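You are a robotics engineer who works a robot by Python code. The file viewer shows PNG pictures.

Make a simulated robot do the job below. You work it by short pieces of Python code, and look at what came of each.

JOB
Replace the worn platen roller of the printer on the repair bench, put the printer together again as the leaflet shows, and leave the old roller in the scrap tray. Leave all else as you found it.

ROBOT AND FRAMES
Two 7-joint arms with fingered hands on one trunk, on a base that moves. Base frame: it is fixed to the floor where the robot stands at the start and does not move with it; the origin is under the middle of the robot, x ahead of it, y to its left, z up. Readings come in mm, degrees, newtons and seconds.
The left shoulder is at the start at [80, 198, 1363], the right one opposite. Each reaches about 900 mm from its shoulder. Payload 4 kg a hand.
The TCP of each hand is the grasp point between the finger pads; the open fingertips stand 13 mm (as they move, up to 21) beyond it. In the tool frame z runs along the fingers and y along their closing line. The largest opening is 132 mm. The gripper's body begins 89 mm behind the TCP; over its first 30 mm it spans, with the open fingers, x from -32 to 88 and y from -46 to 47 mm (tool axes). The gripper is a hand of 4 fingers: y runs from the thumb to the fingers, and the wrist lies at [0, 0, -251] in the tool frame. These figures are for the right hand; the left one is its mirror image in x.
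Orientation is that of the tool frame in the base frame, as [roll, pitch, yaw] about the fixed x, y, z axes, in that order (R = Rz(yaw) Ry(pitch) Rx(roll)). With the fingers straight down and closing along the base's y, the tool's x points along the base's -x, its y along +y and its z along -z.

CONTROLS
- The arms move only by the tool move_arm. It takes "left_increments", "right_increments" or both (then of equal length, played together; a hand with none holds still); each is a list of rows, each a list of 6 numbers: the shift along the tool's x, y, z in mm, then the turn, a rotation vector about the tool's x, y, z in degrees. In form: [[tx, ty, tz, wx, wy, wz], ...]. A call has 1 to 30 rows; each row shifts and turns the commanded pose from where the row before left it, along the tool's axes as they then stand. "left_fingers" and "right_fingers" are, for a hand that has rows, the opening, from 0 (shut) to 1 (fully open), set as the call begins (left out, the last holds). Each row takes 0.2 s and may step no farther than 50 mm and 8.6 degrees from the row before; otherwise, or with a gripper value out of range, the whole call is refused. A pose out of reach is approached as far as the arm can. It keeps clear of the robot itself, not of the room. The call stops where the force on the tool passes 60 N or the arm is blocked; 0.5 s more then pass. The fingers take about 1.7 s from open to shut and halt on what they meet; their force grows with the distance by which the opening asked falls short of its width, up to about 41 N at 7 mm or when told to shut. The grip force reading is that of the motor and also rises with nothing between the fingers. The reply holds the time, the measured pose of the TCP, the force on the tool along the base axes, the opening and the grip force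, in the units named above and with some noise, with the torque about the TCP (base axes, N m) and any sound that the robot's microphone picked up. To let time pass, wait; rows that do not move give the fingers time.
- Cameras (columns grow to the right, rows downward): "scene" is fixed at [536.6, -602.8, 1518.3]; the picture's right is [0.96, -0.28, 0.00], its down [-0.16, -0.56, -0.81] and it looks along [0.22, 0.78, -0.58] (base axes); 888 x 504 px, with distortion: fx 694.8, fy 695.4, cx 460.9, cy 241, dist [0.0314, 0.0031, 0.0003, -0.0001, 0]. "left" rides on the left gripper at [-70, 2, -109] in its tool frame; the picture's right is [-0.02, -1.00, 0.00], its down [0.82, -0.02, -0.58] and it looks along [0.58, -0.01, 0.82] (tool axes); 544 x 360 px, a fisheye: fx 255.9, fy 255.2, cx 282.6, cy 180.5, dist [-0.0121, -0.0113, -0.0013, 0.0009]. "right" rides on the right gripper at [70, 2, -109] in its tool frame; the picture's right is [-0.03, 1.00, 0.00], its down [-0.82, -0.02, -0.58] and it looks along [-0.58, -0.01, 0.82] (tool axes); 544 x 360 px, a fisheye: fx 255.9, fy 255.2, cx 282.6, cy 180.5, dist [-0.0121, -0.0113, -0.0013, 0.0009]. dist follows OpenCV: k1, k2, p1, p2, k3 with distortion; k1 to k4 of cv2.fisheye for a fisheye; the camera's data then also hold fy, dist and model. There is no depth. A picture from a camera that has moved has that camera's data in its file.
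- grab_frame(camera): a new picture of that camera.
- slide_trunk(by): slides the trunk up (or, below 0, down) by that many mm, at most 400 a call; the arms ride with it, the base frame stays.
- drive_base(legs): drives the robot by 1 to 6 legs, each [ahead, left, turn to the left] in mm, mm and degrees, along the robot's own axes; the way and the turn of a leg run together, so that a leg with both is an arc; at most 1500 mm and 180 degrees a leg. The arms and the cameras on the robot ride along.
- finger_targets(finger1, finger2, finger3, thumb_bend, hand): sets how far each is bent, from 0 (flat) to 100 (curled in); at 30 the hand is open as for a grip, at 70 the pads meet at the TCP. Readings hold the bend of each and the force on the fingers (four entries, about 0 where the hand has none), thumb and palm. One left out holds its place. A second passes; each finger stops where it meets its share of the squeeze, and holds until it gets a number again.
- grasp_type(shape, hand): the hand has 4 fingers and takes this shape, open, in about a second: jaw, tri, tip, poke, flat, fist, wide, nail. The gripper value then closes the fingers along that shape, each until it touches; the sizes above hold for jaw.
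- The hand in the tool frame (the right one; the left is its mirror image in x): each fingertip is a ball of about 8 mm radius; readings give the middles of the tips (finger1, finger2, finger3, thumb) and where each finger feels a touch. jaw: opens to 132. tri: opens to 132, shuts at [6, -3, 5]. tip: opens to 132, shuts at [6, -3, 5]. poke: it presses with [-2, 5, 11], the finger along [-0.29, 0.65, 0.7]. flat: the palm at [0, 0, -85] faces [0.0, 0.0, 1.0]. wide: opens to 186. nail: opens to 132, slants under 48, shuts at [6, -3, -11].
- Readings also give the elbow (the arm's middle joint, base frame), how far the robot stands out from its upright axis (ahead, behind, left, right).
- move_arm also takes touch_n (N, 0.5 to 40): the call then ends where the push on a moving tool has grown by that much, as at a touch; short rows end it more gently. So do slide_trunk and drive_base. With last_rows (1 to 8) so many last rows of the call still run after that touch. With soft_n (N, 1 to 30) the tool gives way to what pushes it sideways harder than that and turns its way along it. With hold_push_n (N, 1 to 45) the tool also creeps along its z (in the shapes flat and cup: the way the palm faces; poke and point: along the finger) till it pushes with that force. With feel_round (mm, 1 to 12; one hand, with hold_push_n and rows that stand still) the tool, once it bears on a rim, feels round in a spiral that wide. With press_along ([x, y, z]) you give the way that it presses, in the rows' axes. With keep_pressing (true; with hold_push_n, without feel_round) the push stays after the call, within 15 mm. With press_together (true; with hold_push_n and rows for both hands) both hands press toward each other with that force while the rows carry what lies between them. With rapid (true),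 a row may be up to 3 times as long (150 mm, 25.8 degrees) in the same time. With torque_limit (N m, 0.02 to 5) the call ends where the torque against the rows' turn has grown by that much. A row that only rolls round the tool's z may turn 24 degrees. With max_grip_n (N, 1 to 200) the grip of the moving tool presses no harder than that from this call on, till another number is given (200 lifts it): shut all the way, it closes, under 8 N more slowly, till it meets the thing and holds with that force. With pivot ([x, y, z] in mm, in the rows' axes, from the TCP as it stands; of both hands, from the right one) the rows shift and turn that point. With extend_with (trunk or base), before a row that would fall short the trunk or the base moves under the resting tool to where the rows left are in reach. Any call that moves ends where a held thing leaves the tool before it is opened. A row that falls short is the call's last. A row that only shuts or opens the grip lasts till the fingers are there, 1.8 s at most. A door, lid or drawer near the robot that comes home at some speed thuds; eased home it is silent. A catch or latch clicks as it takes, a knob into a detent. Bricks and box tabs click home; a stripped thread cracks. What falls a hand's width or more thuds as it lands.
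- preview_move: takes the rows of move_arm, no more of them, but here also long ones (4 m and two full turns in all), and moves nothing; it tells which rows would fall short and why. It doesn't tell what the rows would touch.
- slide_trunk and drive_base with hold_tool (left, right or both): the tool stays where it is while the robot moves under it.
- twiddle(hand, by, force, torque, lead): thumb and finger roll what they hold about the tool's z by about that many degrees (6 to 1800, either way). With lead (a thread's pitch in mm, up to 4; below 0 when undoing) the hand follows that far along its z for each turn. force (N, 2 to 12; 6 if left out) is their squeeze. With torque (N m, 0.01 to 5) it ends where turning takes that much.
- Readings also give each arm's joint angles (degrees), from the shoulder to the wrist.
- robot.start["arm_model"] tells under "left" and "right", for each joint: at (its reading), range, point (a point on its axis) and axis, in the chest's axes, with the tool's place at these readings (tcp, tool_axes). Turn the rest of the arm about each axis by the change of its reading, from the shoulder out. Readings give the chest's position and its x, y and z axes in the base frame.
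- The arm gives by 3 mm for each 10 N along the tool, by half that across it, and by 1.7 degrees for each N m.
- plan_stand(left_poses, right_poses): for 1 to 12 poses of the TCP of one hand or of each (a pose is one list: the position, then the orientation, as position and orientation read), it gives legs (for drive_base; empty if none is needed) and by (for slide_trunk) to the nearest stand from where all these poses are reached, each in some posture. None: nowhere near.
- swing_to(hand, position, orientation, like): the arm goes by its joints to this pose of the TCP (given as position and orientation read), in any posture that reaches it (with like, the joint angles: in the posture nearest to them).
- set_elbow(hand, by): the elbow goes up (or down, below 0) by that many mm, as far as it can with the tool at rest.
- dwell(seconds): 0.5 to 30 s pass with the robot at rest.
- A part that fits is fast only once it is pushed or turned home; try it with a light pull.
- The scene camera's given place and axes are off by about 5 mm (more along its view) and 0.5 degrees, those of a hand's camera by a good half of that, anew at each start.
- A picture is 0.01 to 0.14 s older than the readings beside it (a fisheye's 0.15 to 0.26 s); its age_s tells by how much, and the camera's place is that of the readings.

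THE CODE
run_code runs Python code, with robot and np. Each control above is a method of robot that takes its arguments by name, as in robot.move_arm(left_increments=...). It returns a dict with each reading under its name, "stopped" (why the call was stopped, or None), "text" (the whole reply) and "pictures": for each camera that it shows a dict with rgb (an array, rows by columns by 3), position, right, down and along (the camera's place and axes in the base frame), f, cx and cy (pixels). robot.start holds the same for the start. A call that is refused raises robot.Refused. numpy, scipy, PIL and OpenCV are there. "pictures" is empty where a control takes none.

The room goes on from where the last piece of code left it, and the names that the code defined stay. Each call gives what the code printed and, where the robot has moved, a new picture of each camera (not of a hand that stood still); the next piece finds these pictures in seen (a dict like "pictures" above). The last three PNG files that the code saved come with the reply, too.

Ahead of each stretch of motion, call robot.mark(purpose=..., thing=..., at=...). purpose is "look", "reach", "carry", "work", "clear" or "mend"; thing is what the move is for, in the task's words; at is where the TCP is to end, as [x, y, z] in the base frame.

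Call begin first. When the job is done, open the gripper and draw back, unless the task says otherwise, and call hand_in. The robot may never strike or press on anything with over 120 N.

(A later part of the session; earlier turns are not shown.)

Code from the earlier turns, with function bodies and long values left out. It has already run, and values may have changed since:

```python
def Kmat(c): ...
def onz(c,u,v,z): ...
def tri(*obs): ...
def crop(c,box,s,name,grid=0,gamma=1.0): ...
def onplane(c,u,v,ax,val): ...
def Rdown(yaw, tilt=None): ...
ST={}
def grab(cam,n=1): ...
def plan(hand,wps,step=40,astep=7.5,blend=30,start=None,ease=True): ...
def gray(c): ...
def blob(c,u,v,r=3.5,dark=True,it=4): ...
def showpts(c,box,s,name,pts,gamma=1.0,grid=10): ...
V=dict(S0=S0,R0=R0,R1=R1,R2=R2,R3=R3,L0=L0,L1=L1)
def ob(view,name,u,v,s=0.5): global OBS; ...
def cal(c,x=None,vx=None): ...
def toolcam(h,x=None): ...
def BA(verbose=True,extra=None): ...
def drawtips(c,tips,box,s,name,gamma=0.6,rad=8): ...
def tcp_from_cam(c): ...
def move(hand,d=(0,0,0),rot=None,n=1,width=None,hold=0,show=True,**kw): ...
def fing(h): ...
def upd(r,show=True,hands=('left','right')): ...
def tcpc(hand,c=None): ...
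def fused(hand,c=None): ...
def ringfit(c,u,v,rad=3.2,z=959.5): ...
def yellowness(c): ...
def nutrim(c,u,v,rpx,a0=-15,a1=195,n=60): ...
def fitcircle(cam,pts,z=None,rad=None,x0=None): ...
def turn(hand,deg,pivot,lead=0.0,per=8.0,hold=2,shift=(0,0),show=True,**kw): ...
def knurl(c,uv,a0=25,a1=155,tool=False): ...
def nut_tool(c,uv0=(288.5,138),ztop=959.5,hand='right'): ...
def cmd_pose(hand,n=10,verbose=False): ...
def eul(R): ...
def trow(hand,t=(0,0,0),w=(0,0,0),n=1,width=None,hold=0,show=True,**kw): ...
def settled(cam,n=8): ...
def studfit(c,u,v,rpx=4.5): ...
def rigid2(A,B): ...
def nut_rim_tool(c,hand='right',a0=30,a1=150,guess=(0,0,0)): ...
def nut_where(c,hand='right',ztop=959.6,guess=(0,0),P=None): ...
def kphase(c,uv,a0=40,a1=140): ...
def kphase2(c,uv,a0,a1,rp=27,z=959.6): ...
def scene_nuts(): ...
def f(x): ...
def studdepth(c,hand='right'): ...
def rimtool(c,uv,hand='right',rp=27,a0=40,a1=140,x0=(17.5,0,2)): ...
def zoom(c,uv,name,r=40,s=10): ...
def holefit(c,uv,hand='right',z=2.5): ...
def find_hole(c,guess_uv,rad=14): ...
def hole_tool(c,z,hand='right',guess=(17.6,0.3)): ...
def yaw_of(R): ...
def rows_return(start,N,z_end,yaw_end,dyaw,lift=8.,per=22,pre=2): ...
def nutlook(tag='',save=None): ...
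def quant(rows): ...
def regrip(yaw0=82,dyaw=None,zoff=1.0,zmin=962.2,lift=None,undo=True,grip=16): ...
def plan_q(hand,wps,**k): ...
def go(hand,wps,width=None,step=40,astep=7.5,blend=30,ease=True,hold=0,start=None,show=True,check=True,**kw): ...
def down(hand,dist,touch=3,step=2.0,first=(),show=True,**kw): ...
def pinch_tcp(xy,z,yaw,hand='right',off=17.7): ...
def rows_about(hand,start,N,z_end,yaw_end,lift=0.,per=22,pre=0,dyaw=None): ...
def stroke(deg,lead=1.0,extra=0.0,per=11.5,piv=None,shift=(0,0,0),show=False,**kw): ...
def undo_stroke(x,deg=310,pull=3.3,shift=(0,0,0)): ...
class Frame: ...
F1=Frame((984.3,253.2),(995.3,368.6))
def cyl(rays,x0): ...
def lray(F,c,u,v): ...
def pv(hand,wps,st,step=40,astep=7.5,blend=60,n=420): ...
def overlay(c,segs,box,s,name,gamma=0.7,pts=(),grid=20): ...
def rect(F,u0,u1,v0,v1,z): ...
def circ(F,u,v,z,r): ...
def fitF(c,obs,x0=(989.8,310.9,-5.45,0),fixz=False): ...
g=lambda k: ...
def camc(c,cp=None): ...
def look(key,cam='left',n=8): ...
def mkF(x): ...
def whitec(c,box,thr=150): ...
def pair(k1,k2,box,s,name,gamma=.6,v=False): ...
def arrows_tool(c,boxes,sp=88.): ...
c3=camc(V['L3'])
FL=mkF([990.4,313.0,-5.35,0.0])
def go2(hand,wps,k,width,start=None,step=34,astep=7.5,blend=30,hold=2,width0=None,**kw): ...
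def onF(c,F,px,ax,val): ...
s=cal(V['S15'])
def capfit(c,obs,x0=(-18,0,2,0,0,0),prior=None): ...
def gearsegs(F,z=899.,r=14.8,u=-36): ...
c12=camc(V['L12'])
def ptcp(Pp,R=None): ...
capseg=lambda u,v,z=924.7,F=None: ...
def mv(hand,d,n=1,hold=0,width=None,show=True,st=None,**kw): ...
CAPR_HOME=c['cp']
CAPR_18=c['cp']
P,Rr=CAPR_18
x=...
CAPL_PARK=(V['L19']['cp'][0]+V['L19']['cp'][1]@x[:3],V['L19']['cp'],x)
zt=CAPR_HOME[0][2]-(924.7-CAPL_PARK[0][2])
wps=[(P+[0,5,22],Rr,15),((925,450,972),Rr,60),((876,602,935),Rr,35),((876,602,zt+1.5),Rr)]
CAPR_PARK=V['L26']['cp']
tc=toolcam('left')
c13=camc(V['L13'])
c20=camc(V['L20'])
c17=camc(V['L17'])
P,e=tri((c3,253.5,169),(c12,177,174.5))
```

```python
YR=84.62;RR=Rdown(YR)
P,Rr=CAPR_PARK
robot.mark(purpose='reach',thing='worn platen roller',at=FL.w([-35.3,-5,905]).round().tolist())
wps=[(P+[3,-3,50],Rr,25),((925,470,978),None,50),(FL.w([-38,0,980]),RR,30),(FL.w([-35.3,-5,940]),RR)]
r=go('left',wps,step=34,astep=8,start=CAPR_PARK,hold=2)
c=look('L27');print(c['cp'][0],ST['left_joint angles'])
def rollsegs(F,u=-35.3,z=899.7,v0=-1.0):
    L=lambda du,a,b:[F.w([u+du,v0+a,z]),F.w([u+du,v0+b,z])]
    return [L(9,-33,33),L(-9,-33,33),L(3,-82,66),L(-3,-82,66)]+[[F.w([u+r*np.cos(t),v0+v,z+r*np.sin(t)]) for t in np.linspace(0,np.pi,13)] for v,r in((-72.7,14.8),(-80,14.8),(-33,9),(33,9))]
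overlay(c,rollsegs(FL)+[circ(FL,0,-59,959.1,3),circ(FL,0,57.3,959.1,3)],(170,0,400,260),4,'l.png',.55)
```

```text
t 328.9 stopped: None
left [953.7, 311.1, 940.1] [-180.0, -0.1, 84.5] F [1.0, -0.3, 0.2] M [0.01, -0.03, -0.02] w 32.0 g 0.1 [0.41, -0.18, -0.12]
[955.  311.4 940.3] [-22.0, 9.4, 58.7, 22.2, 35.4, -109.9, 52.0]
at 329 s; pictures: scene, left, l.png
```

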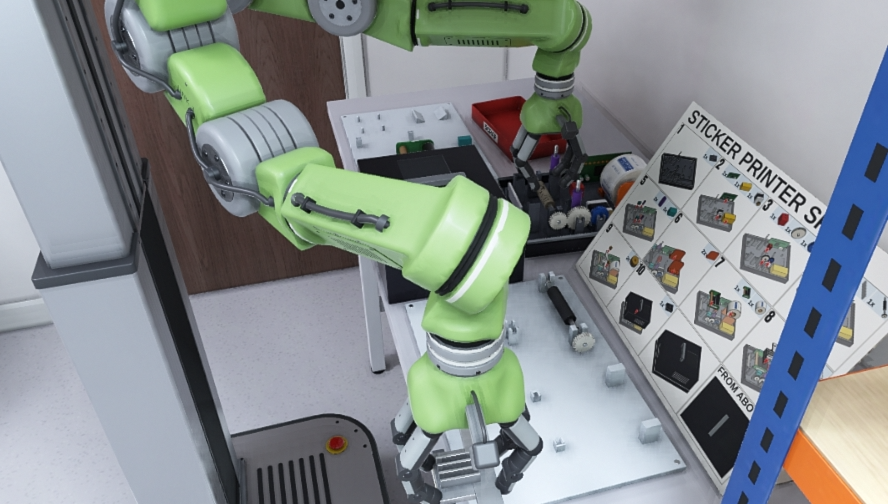

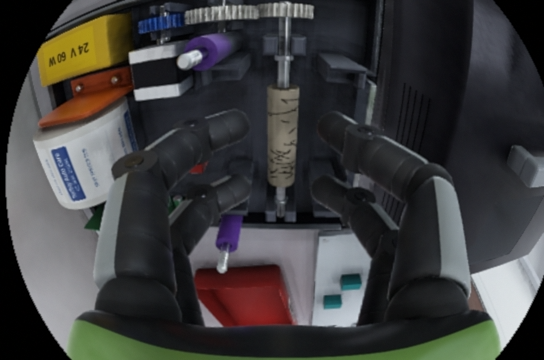

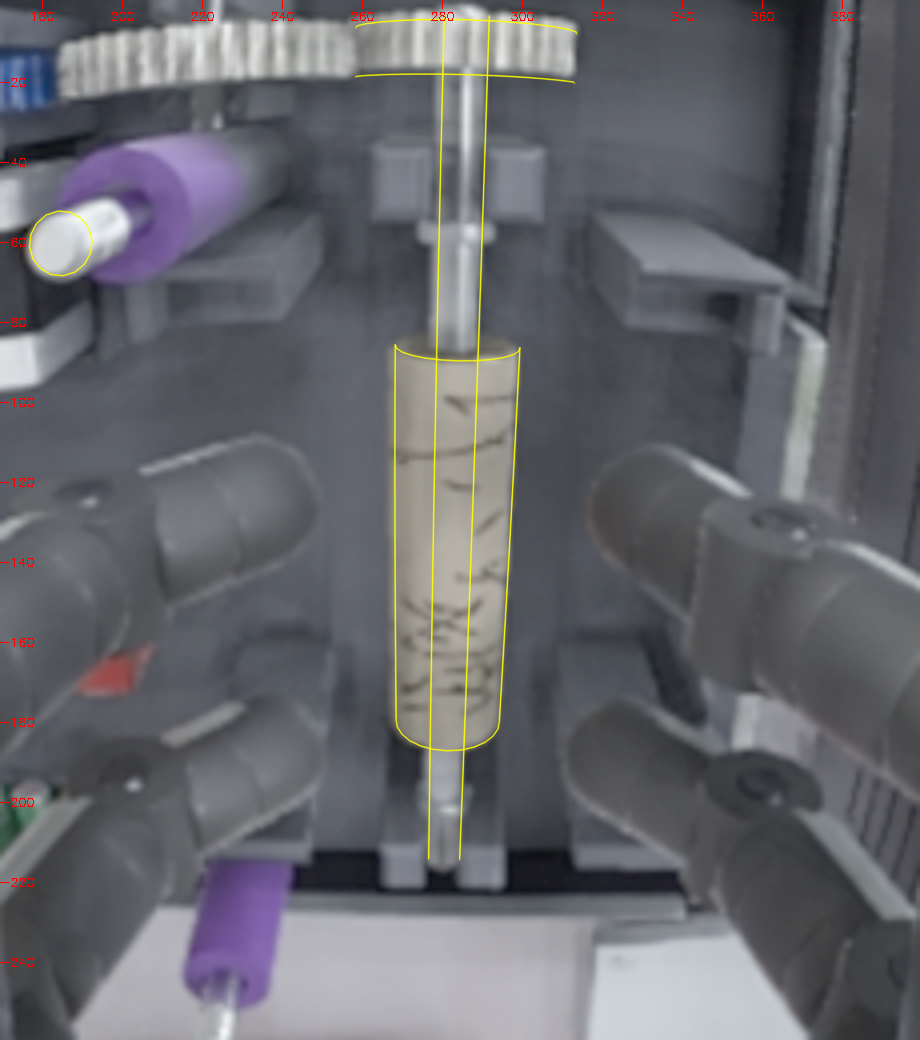

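```python
r=go('left',[(FL.w([-35.1,-5,904.3]),RR)],step=11,start=V['L27']['cp'],hold=2)
c=look('L28');print(c['cp'][0],ST['left_finger forces'])
overlay(c,rollsegs(FL)+[circ(FL,0,-59,959.1,3),circ(FL,0,57.3,959.1,3)],(140,0,420,280),4,'l.png',.55)
```

```text
t 330.6 stopped: None
left [953.8, 311.4, 903.9] [-180.0, -0.1, 84.5] F [0.0, 0.2, 0.8] M [0.01, -0.02, 0.04] w 32.0 g 0.0 [-0.27, 0.02, -0.29]
[955.  311.3 904.3] [0.0, 0.0, 0.0, 0.0, 0.0, 0.0]
at 331 s; pictures: scene, left, l.png
```

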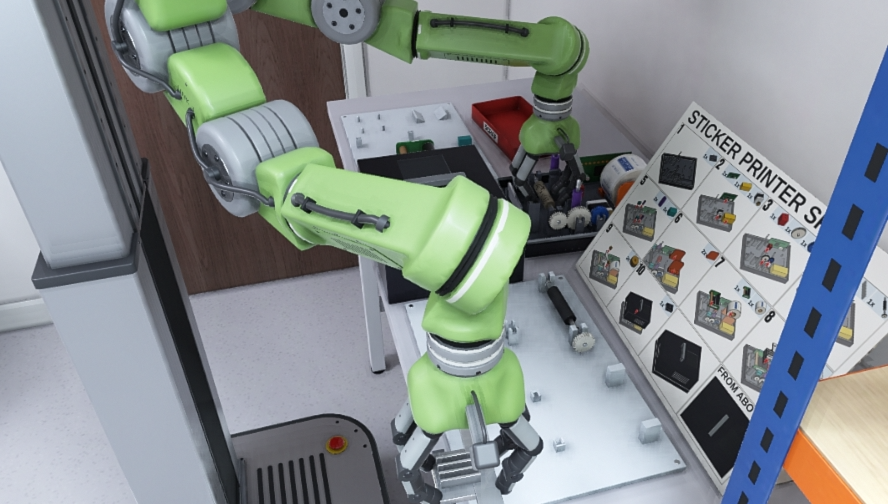

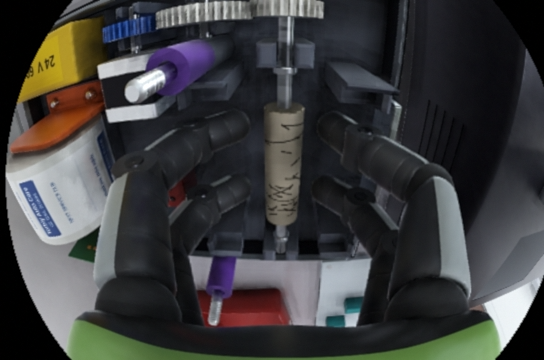

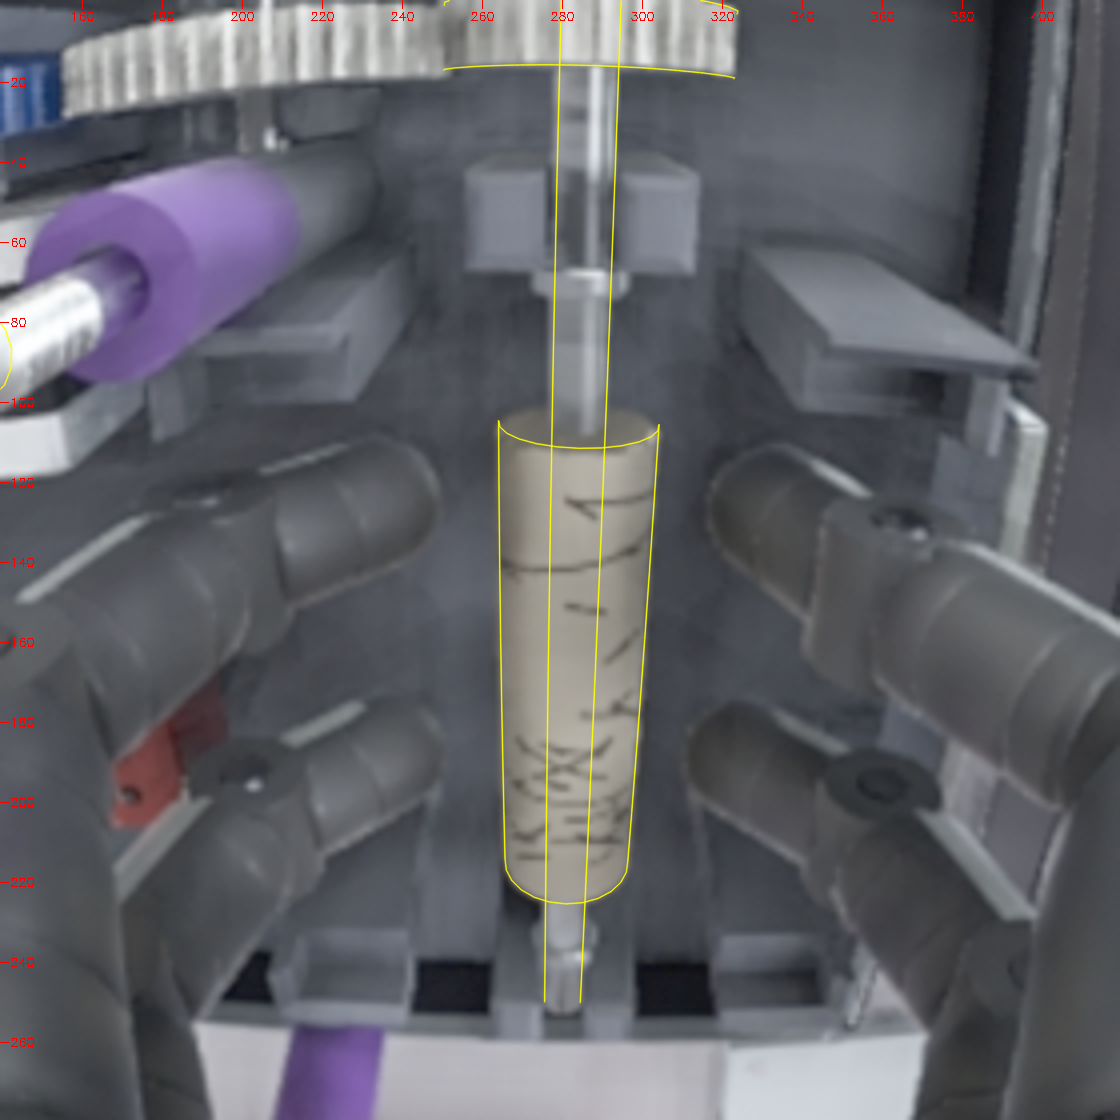

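```python
r=upd(robot.move_arm(left_increments=[[0]*6]*6,left_fingers=0.0,max_grip_n=16),True,('left',))
print(ST['left_fingertips'],ST['left_finger forces'],ST.get('left_touch'))
c=look('L29');ROL_HOME=c['cp'];V['S22']=grab('scene',12)
ok=min(np.array(ST['left_finger forces'])[[0,1,2,4]])>8 and np.linalg.norm(ST['left_mean force'])<4
if ok:
    robot.mark(purpose='carry',thing='worn platen roller',at=[1020,605,880])
    r=upd(robot.move_arm(left_increments=[[0,0,-d,0,0,0] for d in(1.5,2,3,4,4.5,4)]+[[0]*6]*2,touch_n=8),True,('left',))
    print(ST['left_fingertips'],ST['left_finger forces'],ST.get('left_touch'))
    c=look('L30');ROL_19=c['cp'];V['S23']=grab('scene',12)
    pair('L29','L30',(190,0,380,270),4,'l.png',.55)
    pair('S22','S23',(520,160,600,240),9,'s.png',.6)
```

```text
t 332.6 stopped: None
left [953.3, 310.9, 903.4] [-180.0, -0.1, 84.5] F [-0.5, 0.0, 0.2] M [0.01, -0.05, 0.01] w 13.8 g 15.9 [-0.39, 0.12, 0.23]
[[-17.9, 14.7, 5.6], [18.2, 14.1, 3.6], [17.9, -13.9, 5.2], [-17.9, -12.7, 5.6]] [13.4, 13.6, 13.9, 0.0, 14.0, 0.1] [[-17.9, 9.7, 5.4], [18.4, 9.2, 4.9], [18.3, -8.1, 5.1], [-17.8, -7.8, 4.5]]
t 334.4 stopped: None
left [955.0, 309.6, 924.2] [-180.0, -0.1, 84.5] F [0.2, -0.6, -1.4] M [0.01, 0.01, 0.0] w 13.8 g 15.8 [0.08, -0.03, -0.59]
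[[-17.9, 14.7, 5.6], [18.2, 14.1, 3.6], [17.9, -13.9, 5.2], [-17.9, -12.7, 5.6]] [13.8, 14.1, 14.2, 0.0, 13.9, 0.1] [[-17.9, 9.9, 4.7], [17.6, 9.6, 3.8], [18.0, -7.7, 6.2], [-18.4, -8.6, 4.4]]
at 334 s; pictures: scene, left, l.png, s.png
```

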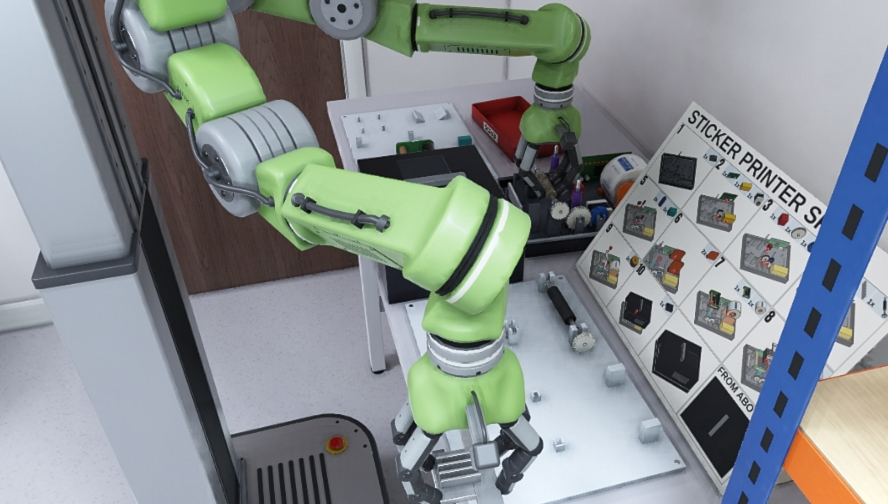

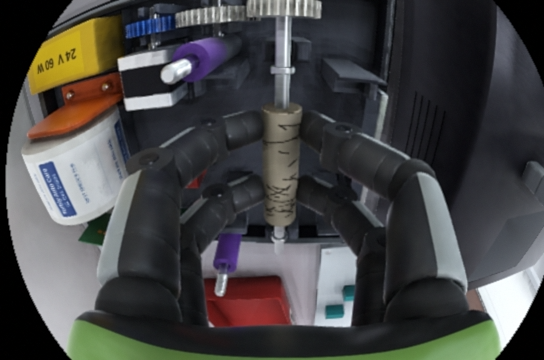

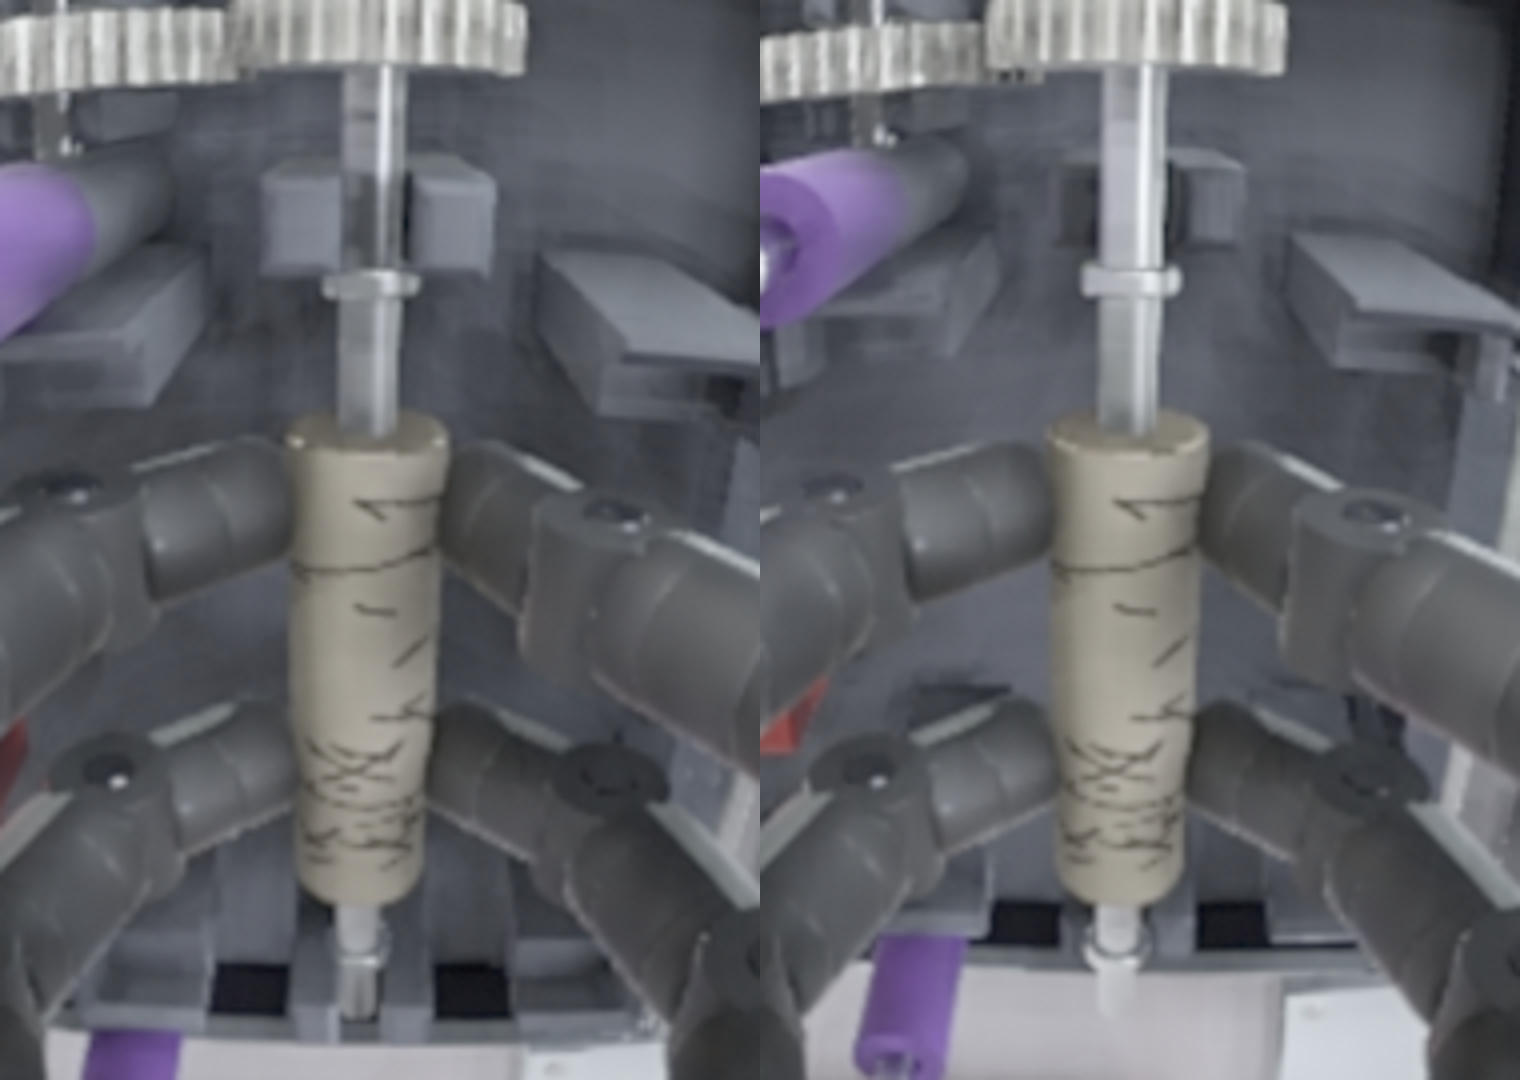

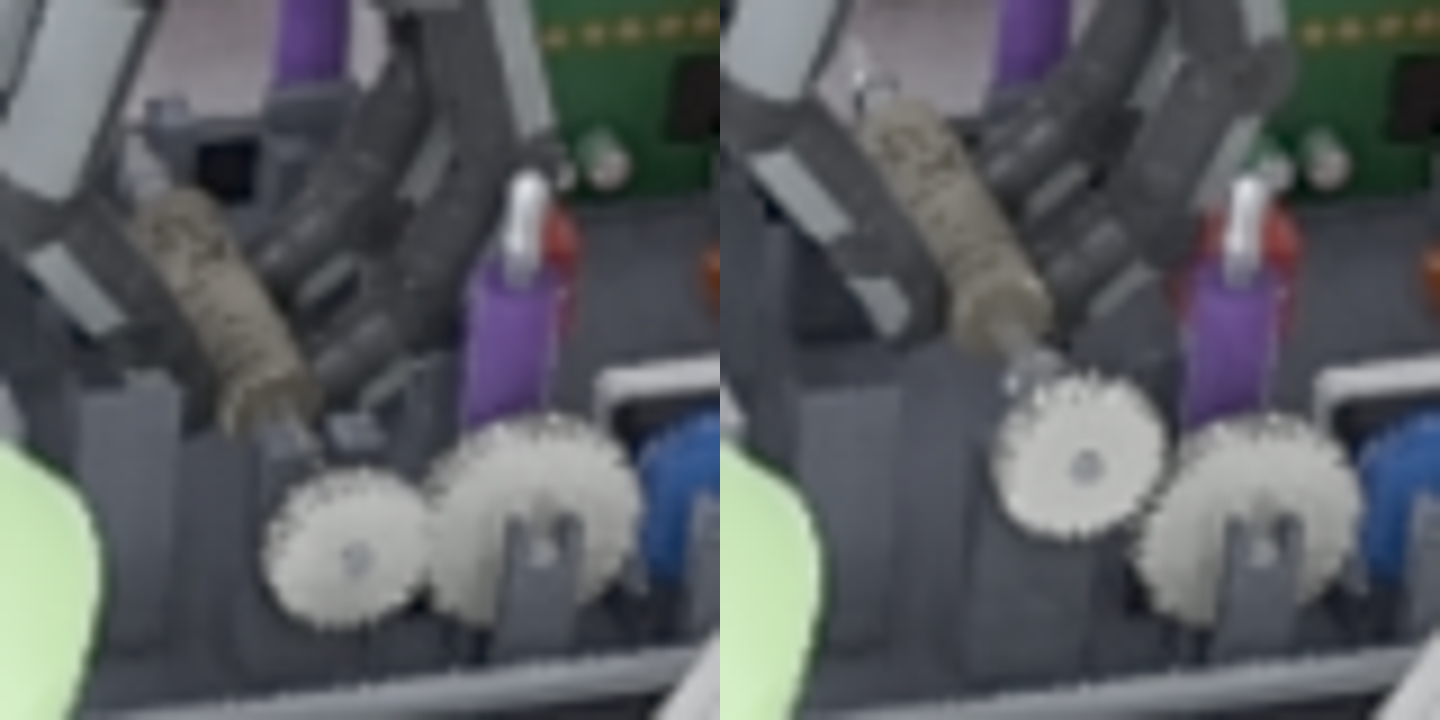

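```python
crop(V['S15'],(460,85,580,170),10,'s.png',grid=10,gamma=.8)
crop(V['L19'],(230,180,520,340),5,'l.png',grid=20,gamma=.7)
crop(V['L12'],(400,80,544,220),7,'l2.png',grid=20,gamma=.7)
```

```text
at 334 s; pictures: s.png, l.png, l2.png
```

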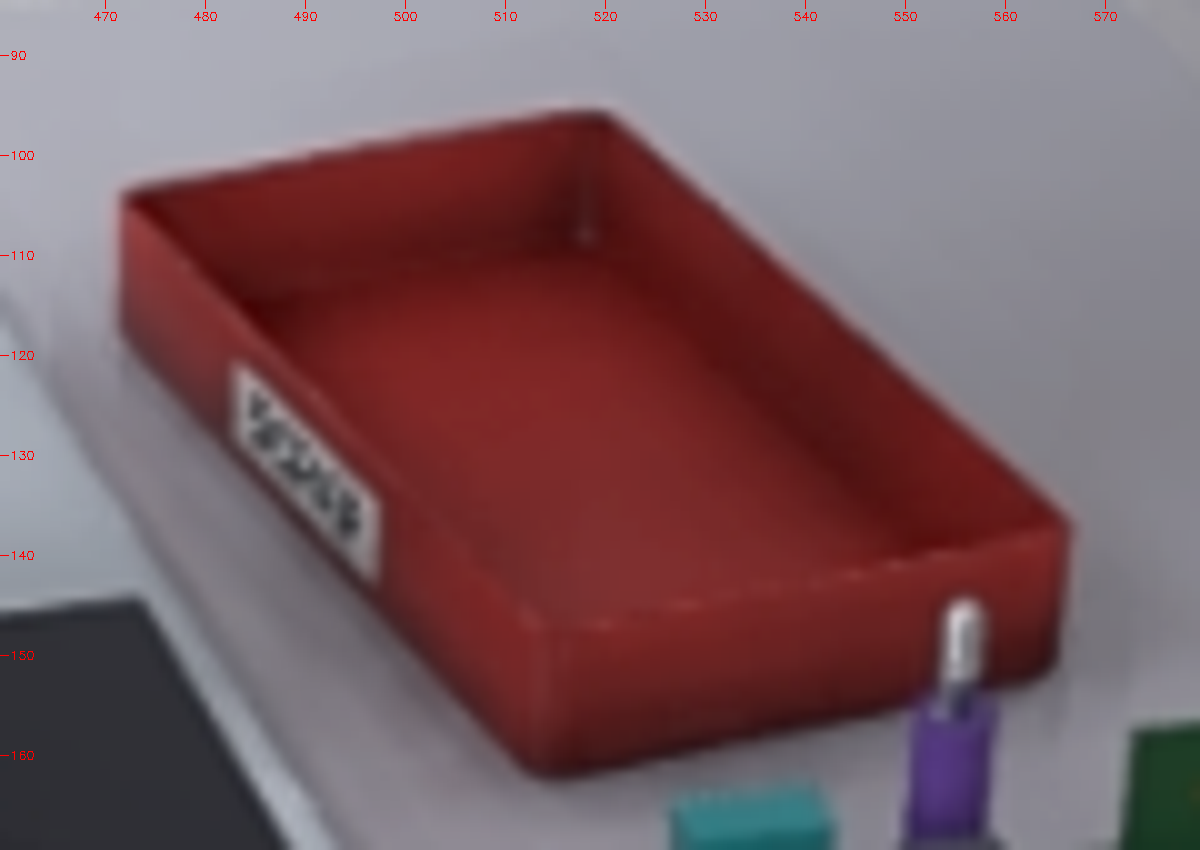

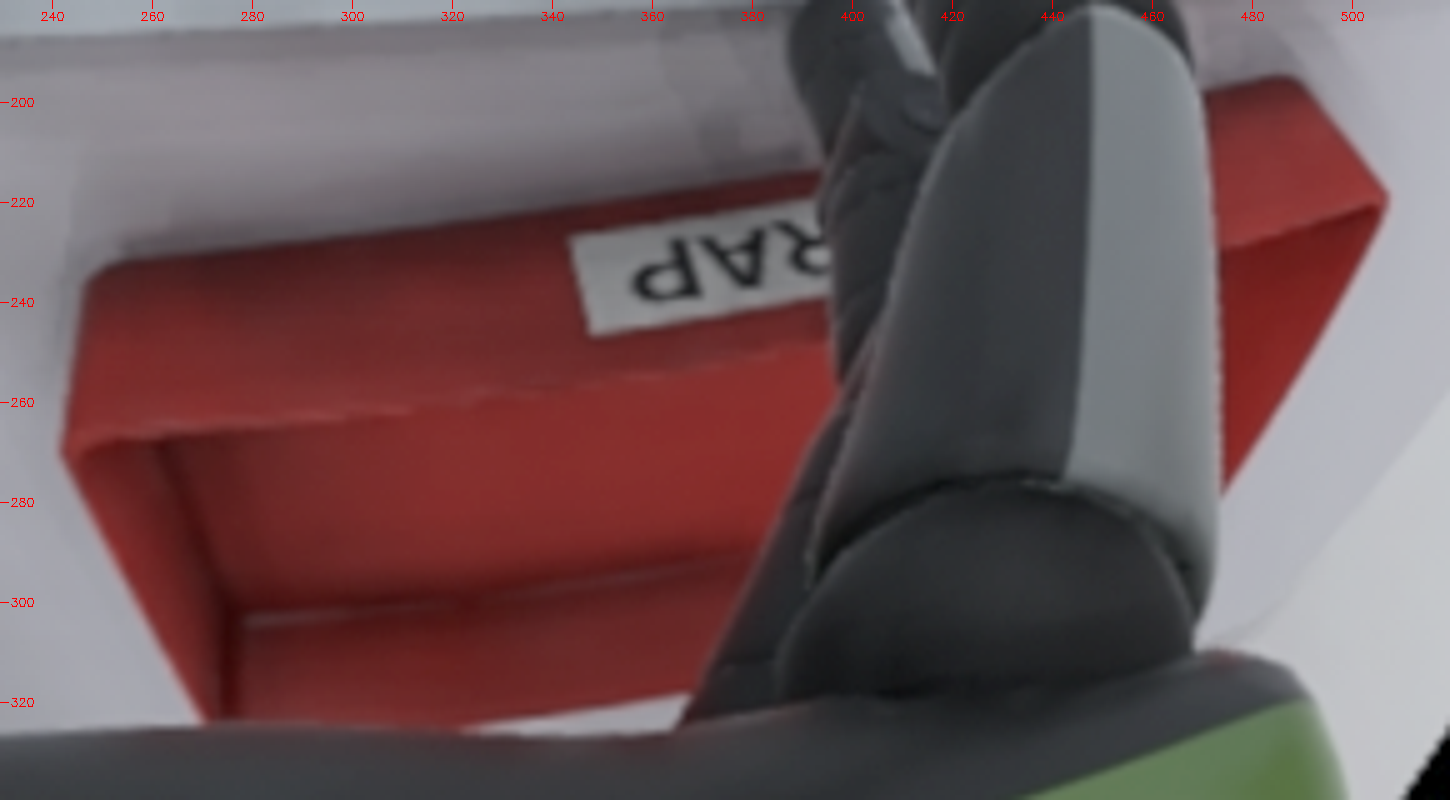

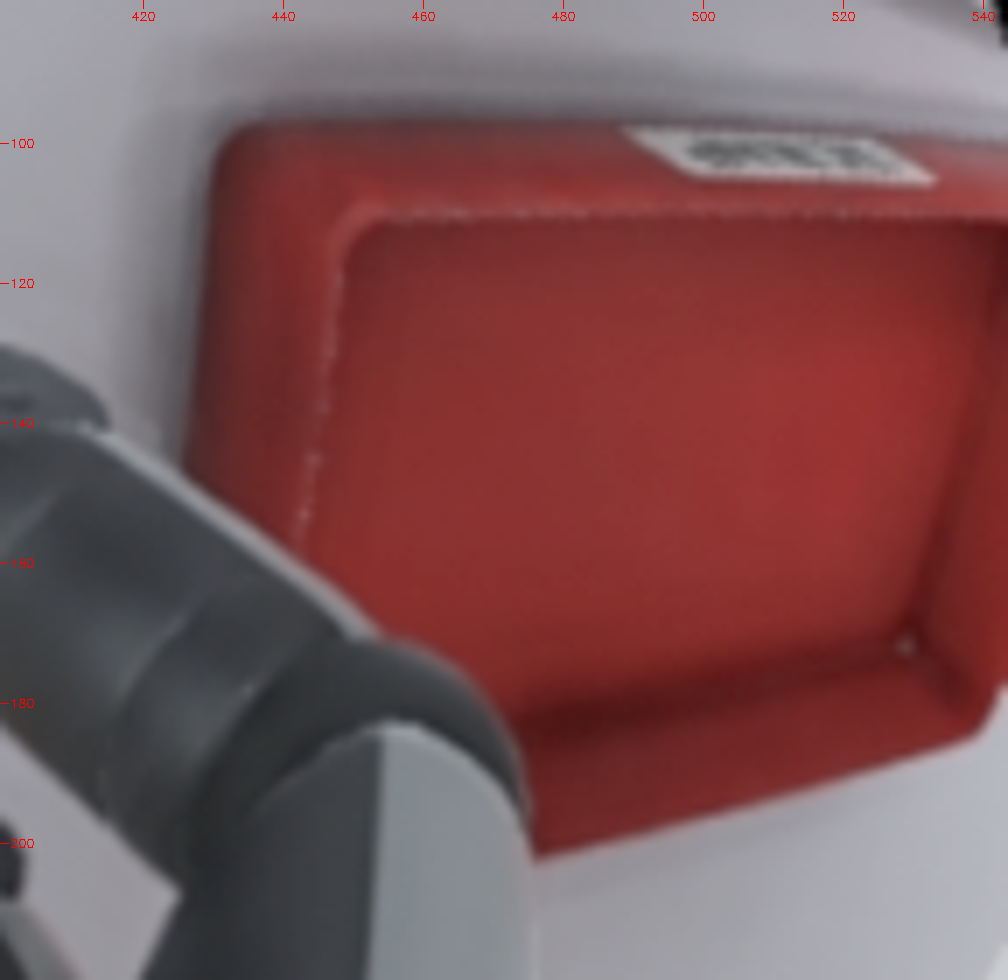

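```python
c19=camc(V['L19'])
print('near front',tri((s,513.3,147.3),(c19,241.5,268),(c12,448,109.3)))
print('far front',tri((s,471,103.5),(c19,508,219)))
print('far rear',tri((s,520,95),(c12,541,185)))
for z in (886,890):
    C=np.array([onz(s,*p,z) for p in[(513.3,147.3),(567,137),(520,95),(471,103.5)]]);print(C.round(0).tolist(),C.mean(0).round(1),[round(np.linalg.norm(C[i]-C[(i+1)%4])) for i in range(4)],np.degrees(np.arctan2(*((C[2]+C[3]-C[0]-C[1])[[1,0]]))))
print('base',onz(s,513,162.3,852),onz(c19,247,232,852),onz(c19,489,194,852),onz(c12,432,97,852))
```

```text
near front (array([973.2, 511.7, 885. ]), [1.3, 0.8, 1.5])
far front (array([950.2, 719.4, 888.2]), [0.4, 0.4])
far rear (array([1068.3,  735. ,  886. ]), [0.8, 0.8])
[[971.0, 511.0, 886.0], [1087.0, 520.0, 886.0], [1068.0, 733.0, 886.0], [951.0, 723.0, 886.0]] [1019.4  621.8  886. ] [116, 214, 117, 213] 95.34800909423669
[[969.0, 504.0, 890.0], [1084.0, 513.0, 890.0], [1064.0, 725.0, 890.0], [949.0, 715.0, 890.0]] [1016.4  614.1  890. ] [115, 213, 116, 212] 95.34800909423669
base [972.8 512.3 852. ] [972.9 512.9 852. ] [954.  725.2 852. ] [973.7 513.  852. ]
at 334 s; pictures: none, as the robot has not moved
```

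```python
P,Rr=ROL_19;RS=Rdown(95.4)
robot.mark(purpose='carry',thing='worn platen roller',at=[1020,623,875])
wps=[(P+[0,0,68],Rr,35),((975,500,992),None,60),((1020,623,965),RS,45),((1020,623,882),RS)]
r=go('left',wps,step=36,start=ROL_19,hold=0)
r=down('left',12,touch=2.0,step=1.5)
c=look('L31');print(c['cp'][0],ST['left_finger forces'],ST['chest position'])
```

```text
t 338.5 stopped: None
left [1018.2, 622.4, 882.1] [180.0, -0.2, 95.4] F [-0.5, 0.1, 0.2] M [0.02, -0.05, -0.04] w 13.7 g 16.0 
t 341.1 stopped: None
left [1020.9, 622.3, 869.7] [180.0, 0.0, 95.3] F [0.8, -0.8, 0.5] M [-0.11, 0.03, -0.02] w 13.7 g 16.3 
[1019.8  623.   870.1] [15.2, 13.3, 13.0, 0.1, 15.6, 0.0] [409.0, 300.9, 1426.5]
at 341 s; pictures: scene, left
```

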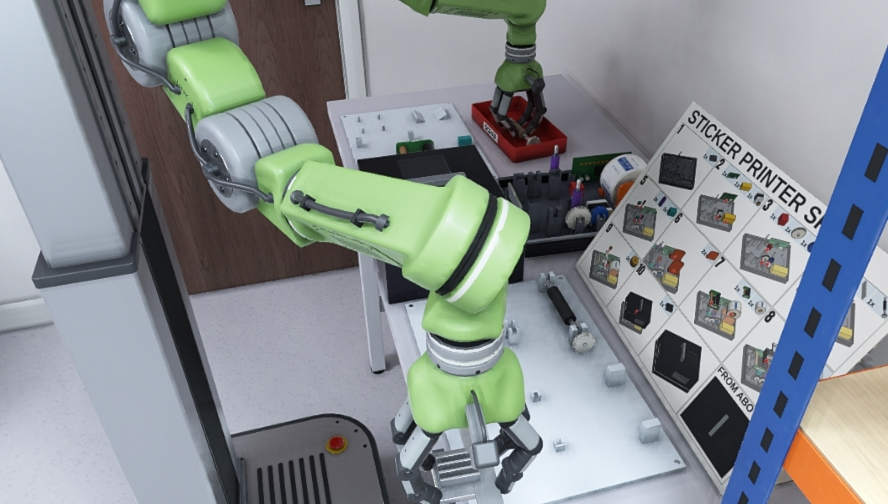

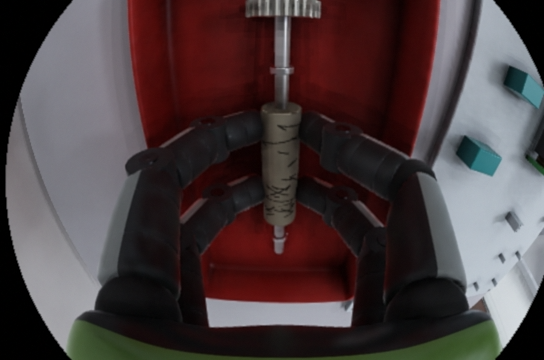

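```python
robot.mark(purpose='clear',thing='worn platen roller',at=[1020,623,930])
r=upd(robot.move_arm(left_increments=[[0]*6]*3,left_fingers=30/132),True,('left',))
c=look('L32');V['S24']=grab('scene',12)
crop(V['S24'],(525,260,610,365),10,'s.png',grid=10,gamma=1.1)
crop(V['L21'],(10,70,170,170),8,'l.png',grid=10,gamma=1)
crop(V['L20'],(10,20,170,120),8,'l2.png',grid=10,gamma=1)
```

```text
t 342.7 stopped: None
left [1021.0, 622.7, 869.4] [-180.0, -0.2, 95.4] F [-0.5, 0.4, -0.6] M [-0.01, 0.0, -0.01] w 30.5 g 0.1 [-0.07, -0.02, 0.06]
at 343 s; pictures: scene, left, s.png, l.png, l2.png
```

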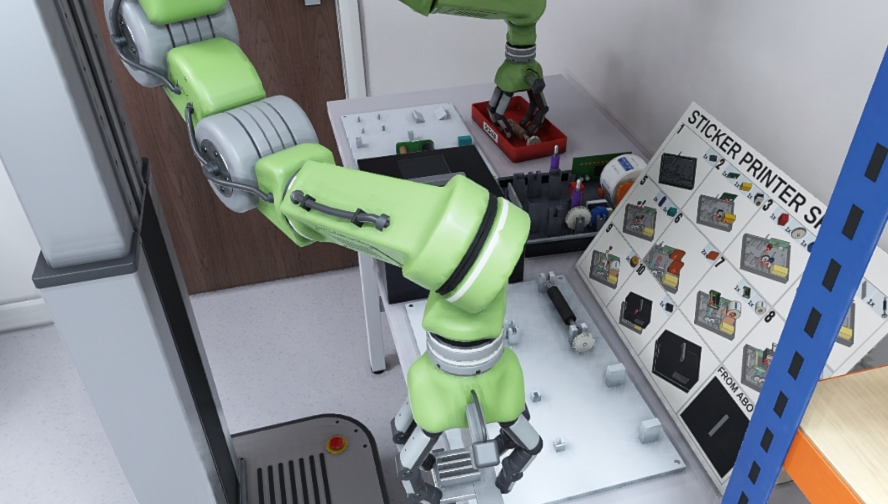

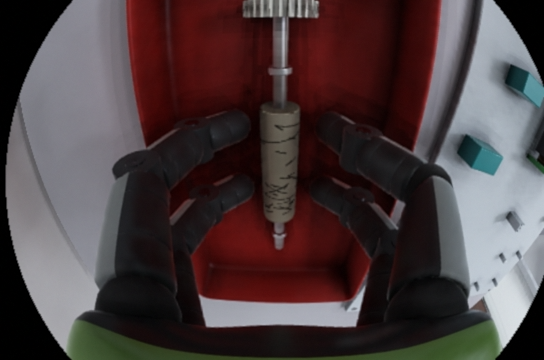

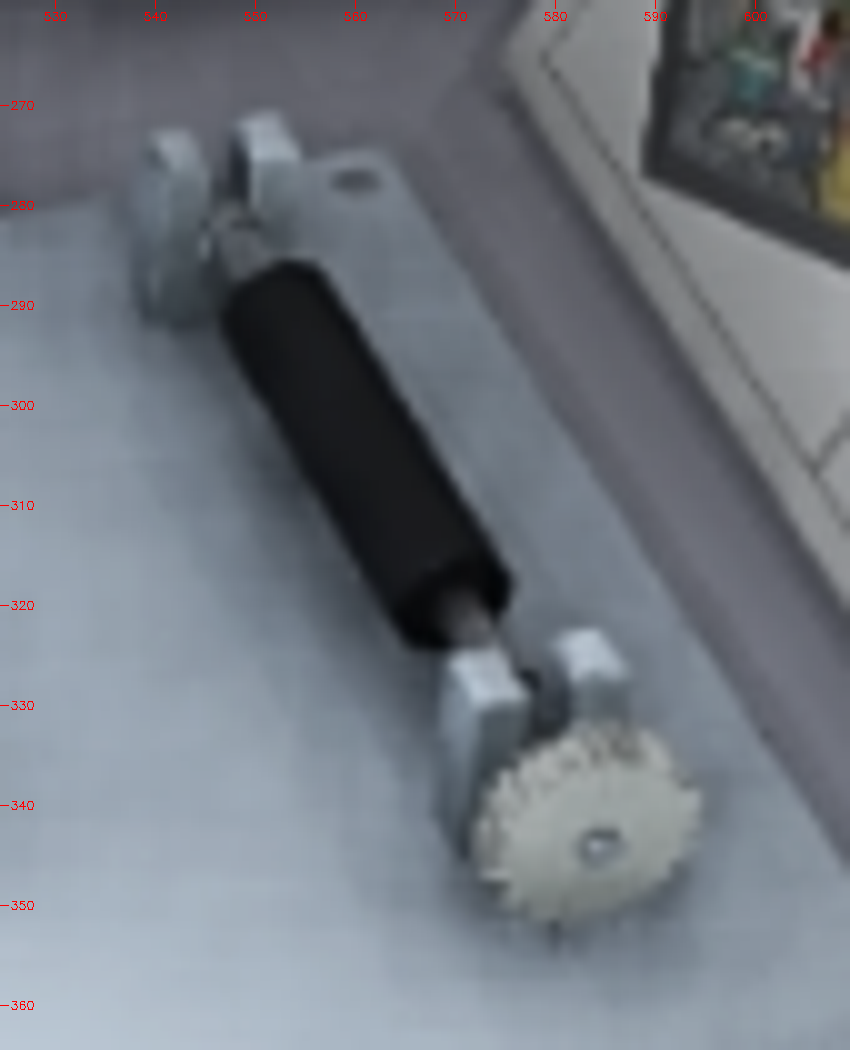

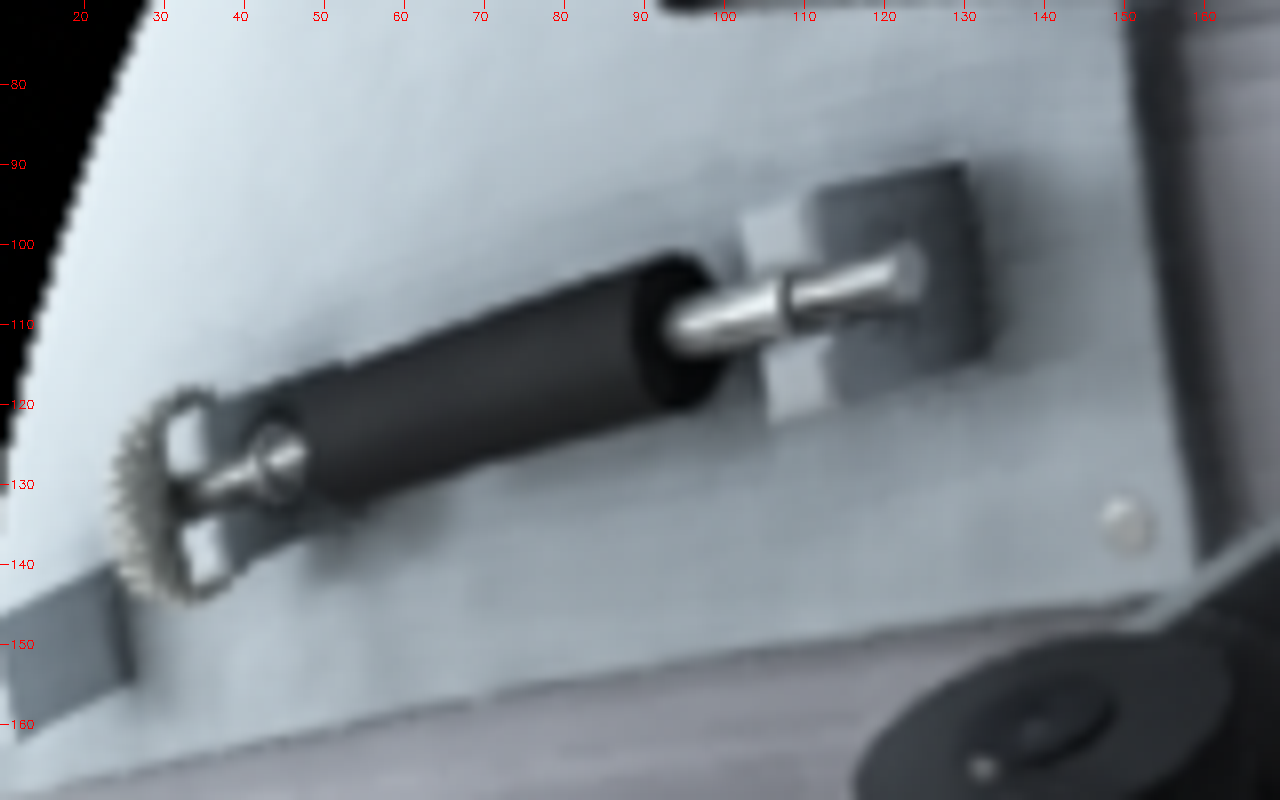

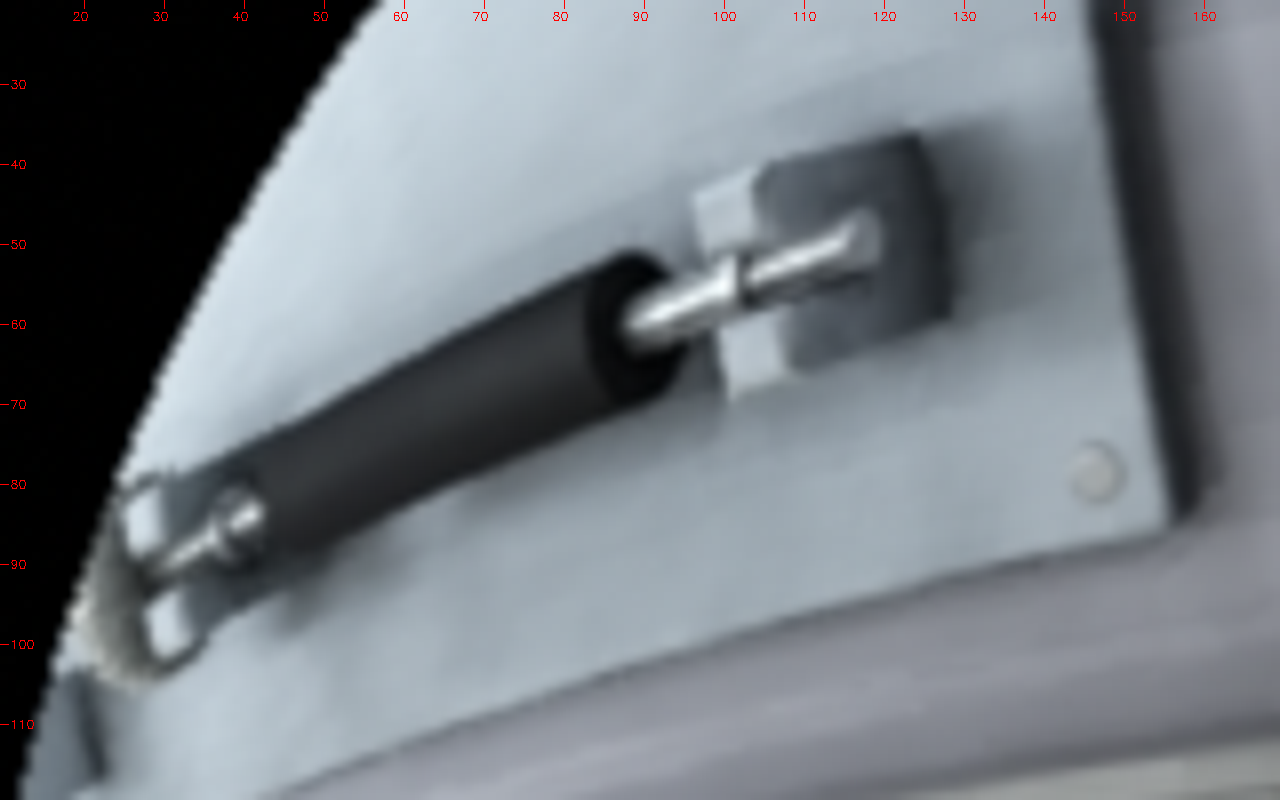

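```python
s=cal(V['S24']);c21=camc(V['L21'])
A=tri((s,552,291),(c21,95,111),(c20,89.5,60.5));print('rubber +y end',A)
B=tri((s,582.7,340.5),(c21,31,131.5));print('gear inner centre',B)
for z in (874,876,878): print(z,onz(s,584.4,344,z).round(1),onz(s,570.2,320.5,z).round(1),onz(s,552,291,z).round(1),'|',onz(c21,123,104,z).round(1),onz(c21,95,111,z).round(1),onz(c21,45,127,z).round(1))
st_=V['L32']['cp'];RN=Rdown(90)
wps=[(st_[0]+[0,0,120],st_[1],60),((930,330,1005),None,80),((890,75,985),RN,50),((890,72,882),RN)]
rows,poses=plan('left',wps,44,7.5,30,st_,True);print(robot.preview_move(left_increments=quant(rows))['text'][:700])
print(ST['right_position'],ST['right_elbow'],ST['trunk travel left (down, up)'])
```

```text
rubber +y end (array([885.5, 104.1, 874. ]), [1.1, 0.6, 1.2])
gear inner centre (array([882.5,  -6.3, 878.1]), [0.4, 0.4])
874 [883.6  -9.3 874. ] [884.1  38.4 874. ] [884.3 104.1 874. ] | [885.9 136.1 874. ] [885.3 103.4 874. ] [884.2  20.4 874. ]
876 [882.6 -11.1 876. ] [883.1  36.4 876. ] [883.3 101.9 876. ] | [885.9 137.6 876. ] [885.3 105.2 876. ] [884.2  23.1 876. ]
878 [881.5 -12.9 878. ] [882.   34.4 878. ] [882.2  99.8 878. ] | [885.9 139.  878. ] [885.3 107.  878. ] [884.2  25.8 878. ]
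left hand would fall short: row 19, 20 (row 19: the arm is stretched; short by 10.0 mm and 0.0 degrees; the last pose is in reach with the trunk moved by -50.0 mm; with extend_with the robot looks for a place from which the rows are in reach)
left fingertips at the last pose, as now bent (base frame): [[912.0, 54.0, 877.0], [913.0, 90.0, 877.0], [867.0, 90.0, 877.0], [866.0, 54.0, 877.0]]
[650.6, -229.9, 992.4] [514.9, 41.9, 1191.7] [-838.0, 2.0]
at 343 s; pictures: scene
```

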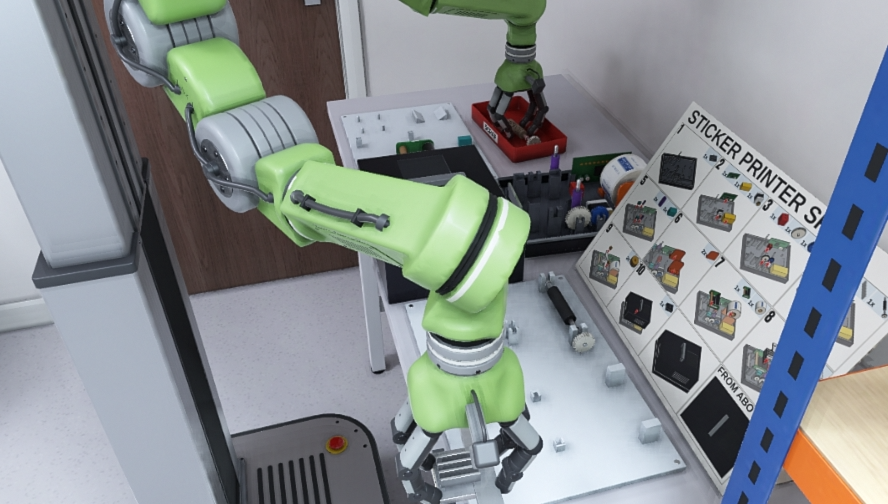

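```python
RN=Rdown(89.2)
robot.mark(purpose='reach',thing='new platen roller',at=[885,67,880])
wps=[(st_[0]+[-2,0,85],st_[1],45),((945,380,1000),None,90),((884.8,67,975),RN)]
r=go('left',wps,step=44,start=st_,width=32)
r=upd(robot.slide_trunk(by=-60),True)
r=upd(robot.move_arm(left_increments=[[0]*6]),False)
c=look('L33');print(c['cp'][0],ST['chest position'])
FN=mkF([884.8,71,-0.8,0])
overlay(c,rollsegs(FN,0,875,0),(170,0,400,260),4,'l.png',.7)
```

```text
t 347.1 stopped: None
left [882.6, 66.1, 974.4] [179.8, 0.0, 89.0] F [-0.7, -0.2, 0.1] M [0.02, 0.01, -0.01] w 32.4 g 0.0 
t 348.4 stopped: None
left [883.9, 67.3, 914.0] [180.0, -0.2, 89.0] F [-0.3, 0.6, 1.0] M [-0.01, -0.02, -0.03] w 32.4 g 0.0 
right [649.1, -231.0, 933.6] [179.9, 0.1, -95.4] F [-0.3, -0.2, -1.5] M [-0.02, -0.02, -0.02] w 47.4 g 34.8 
[883.4  67.1 913.9] [409.0, 299.1, 1348.9]
at 349 s; pictures: scene, right, left, l.png
```

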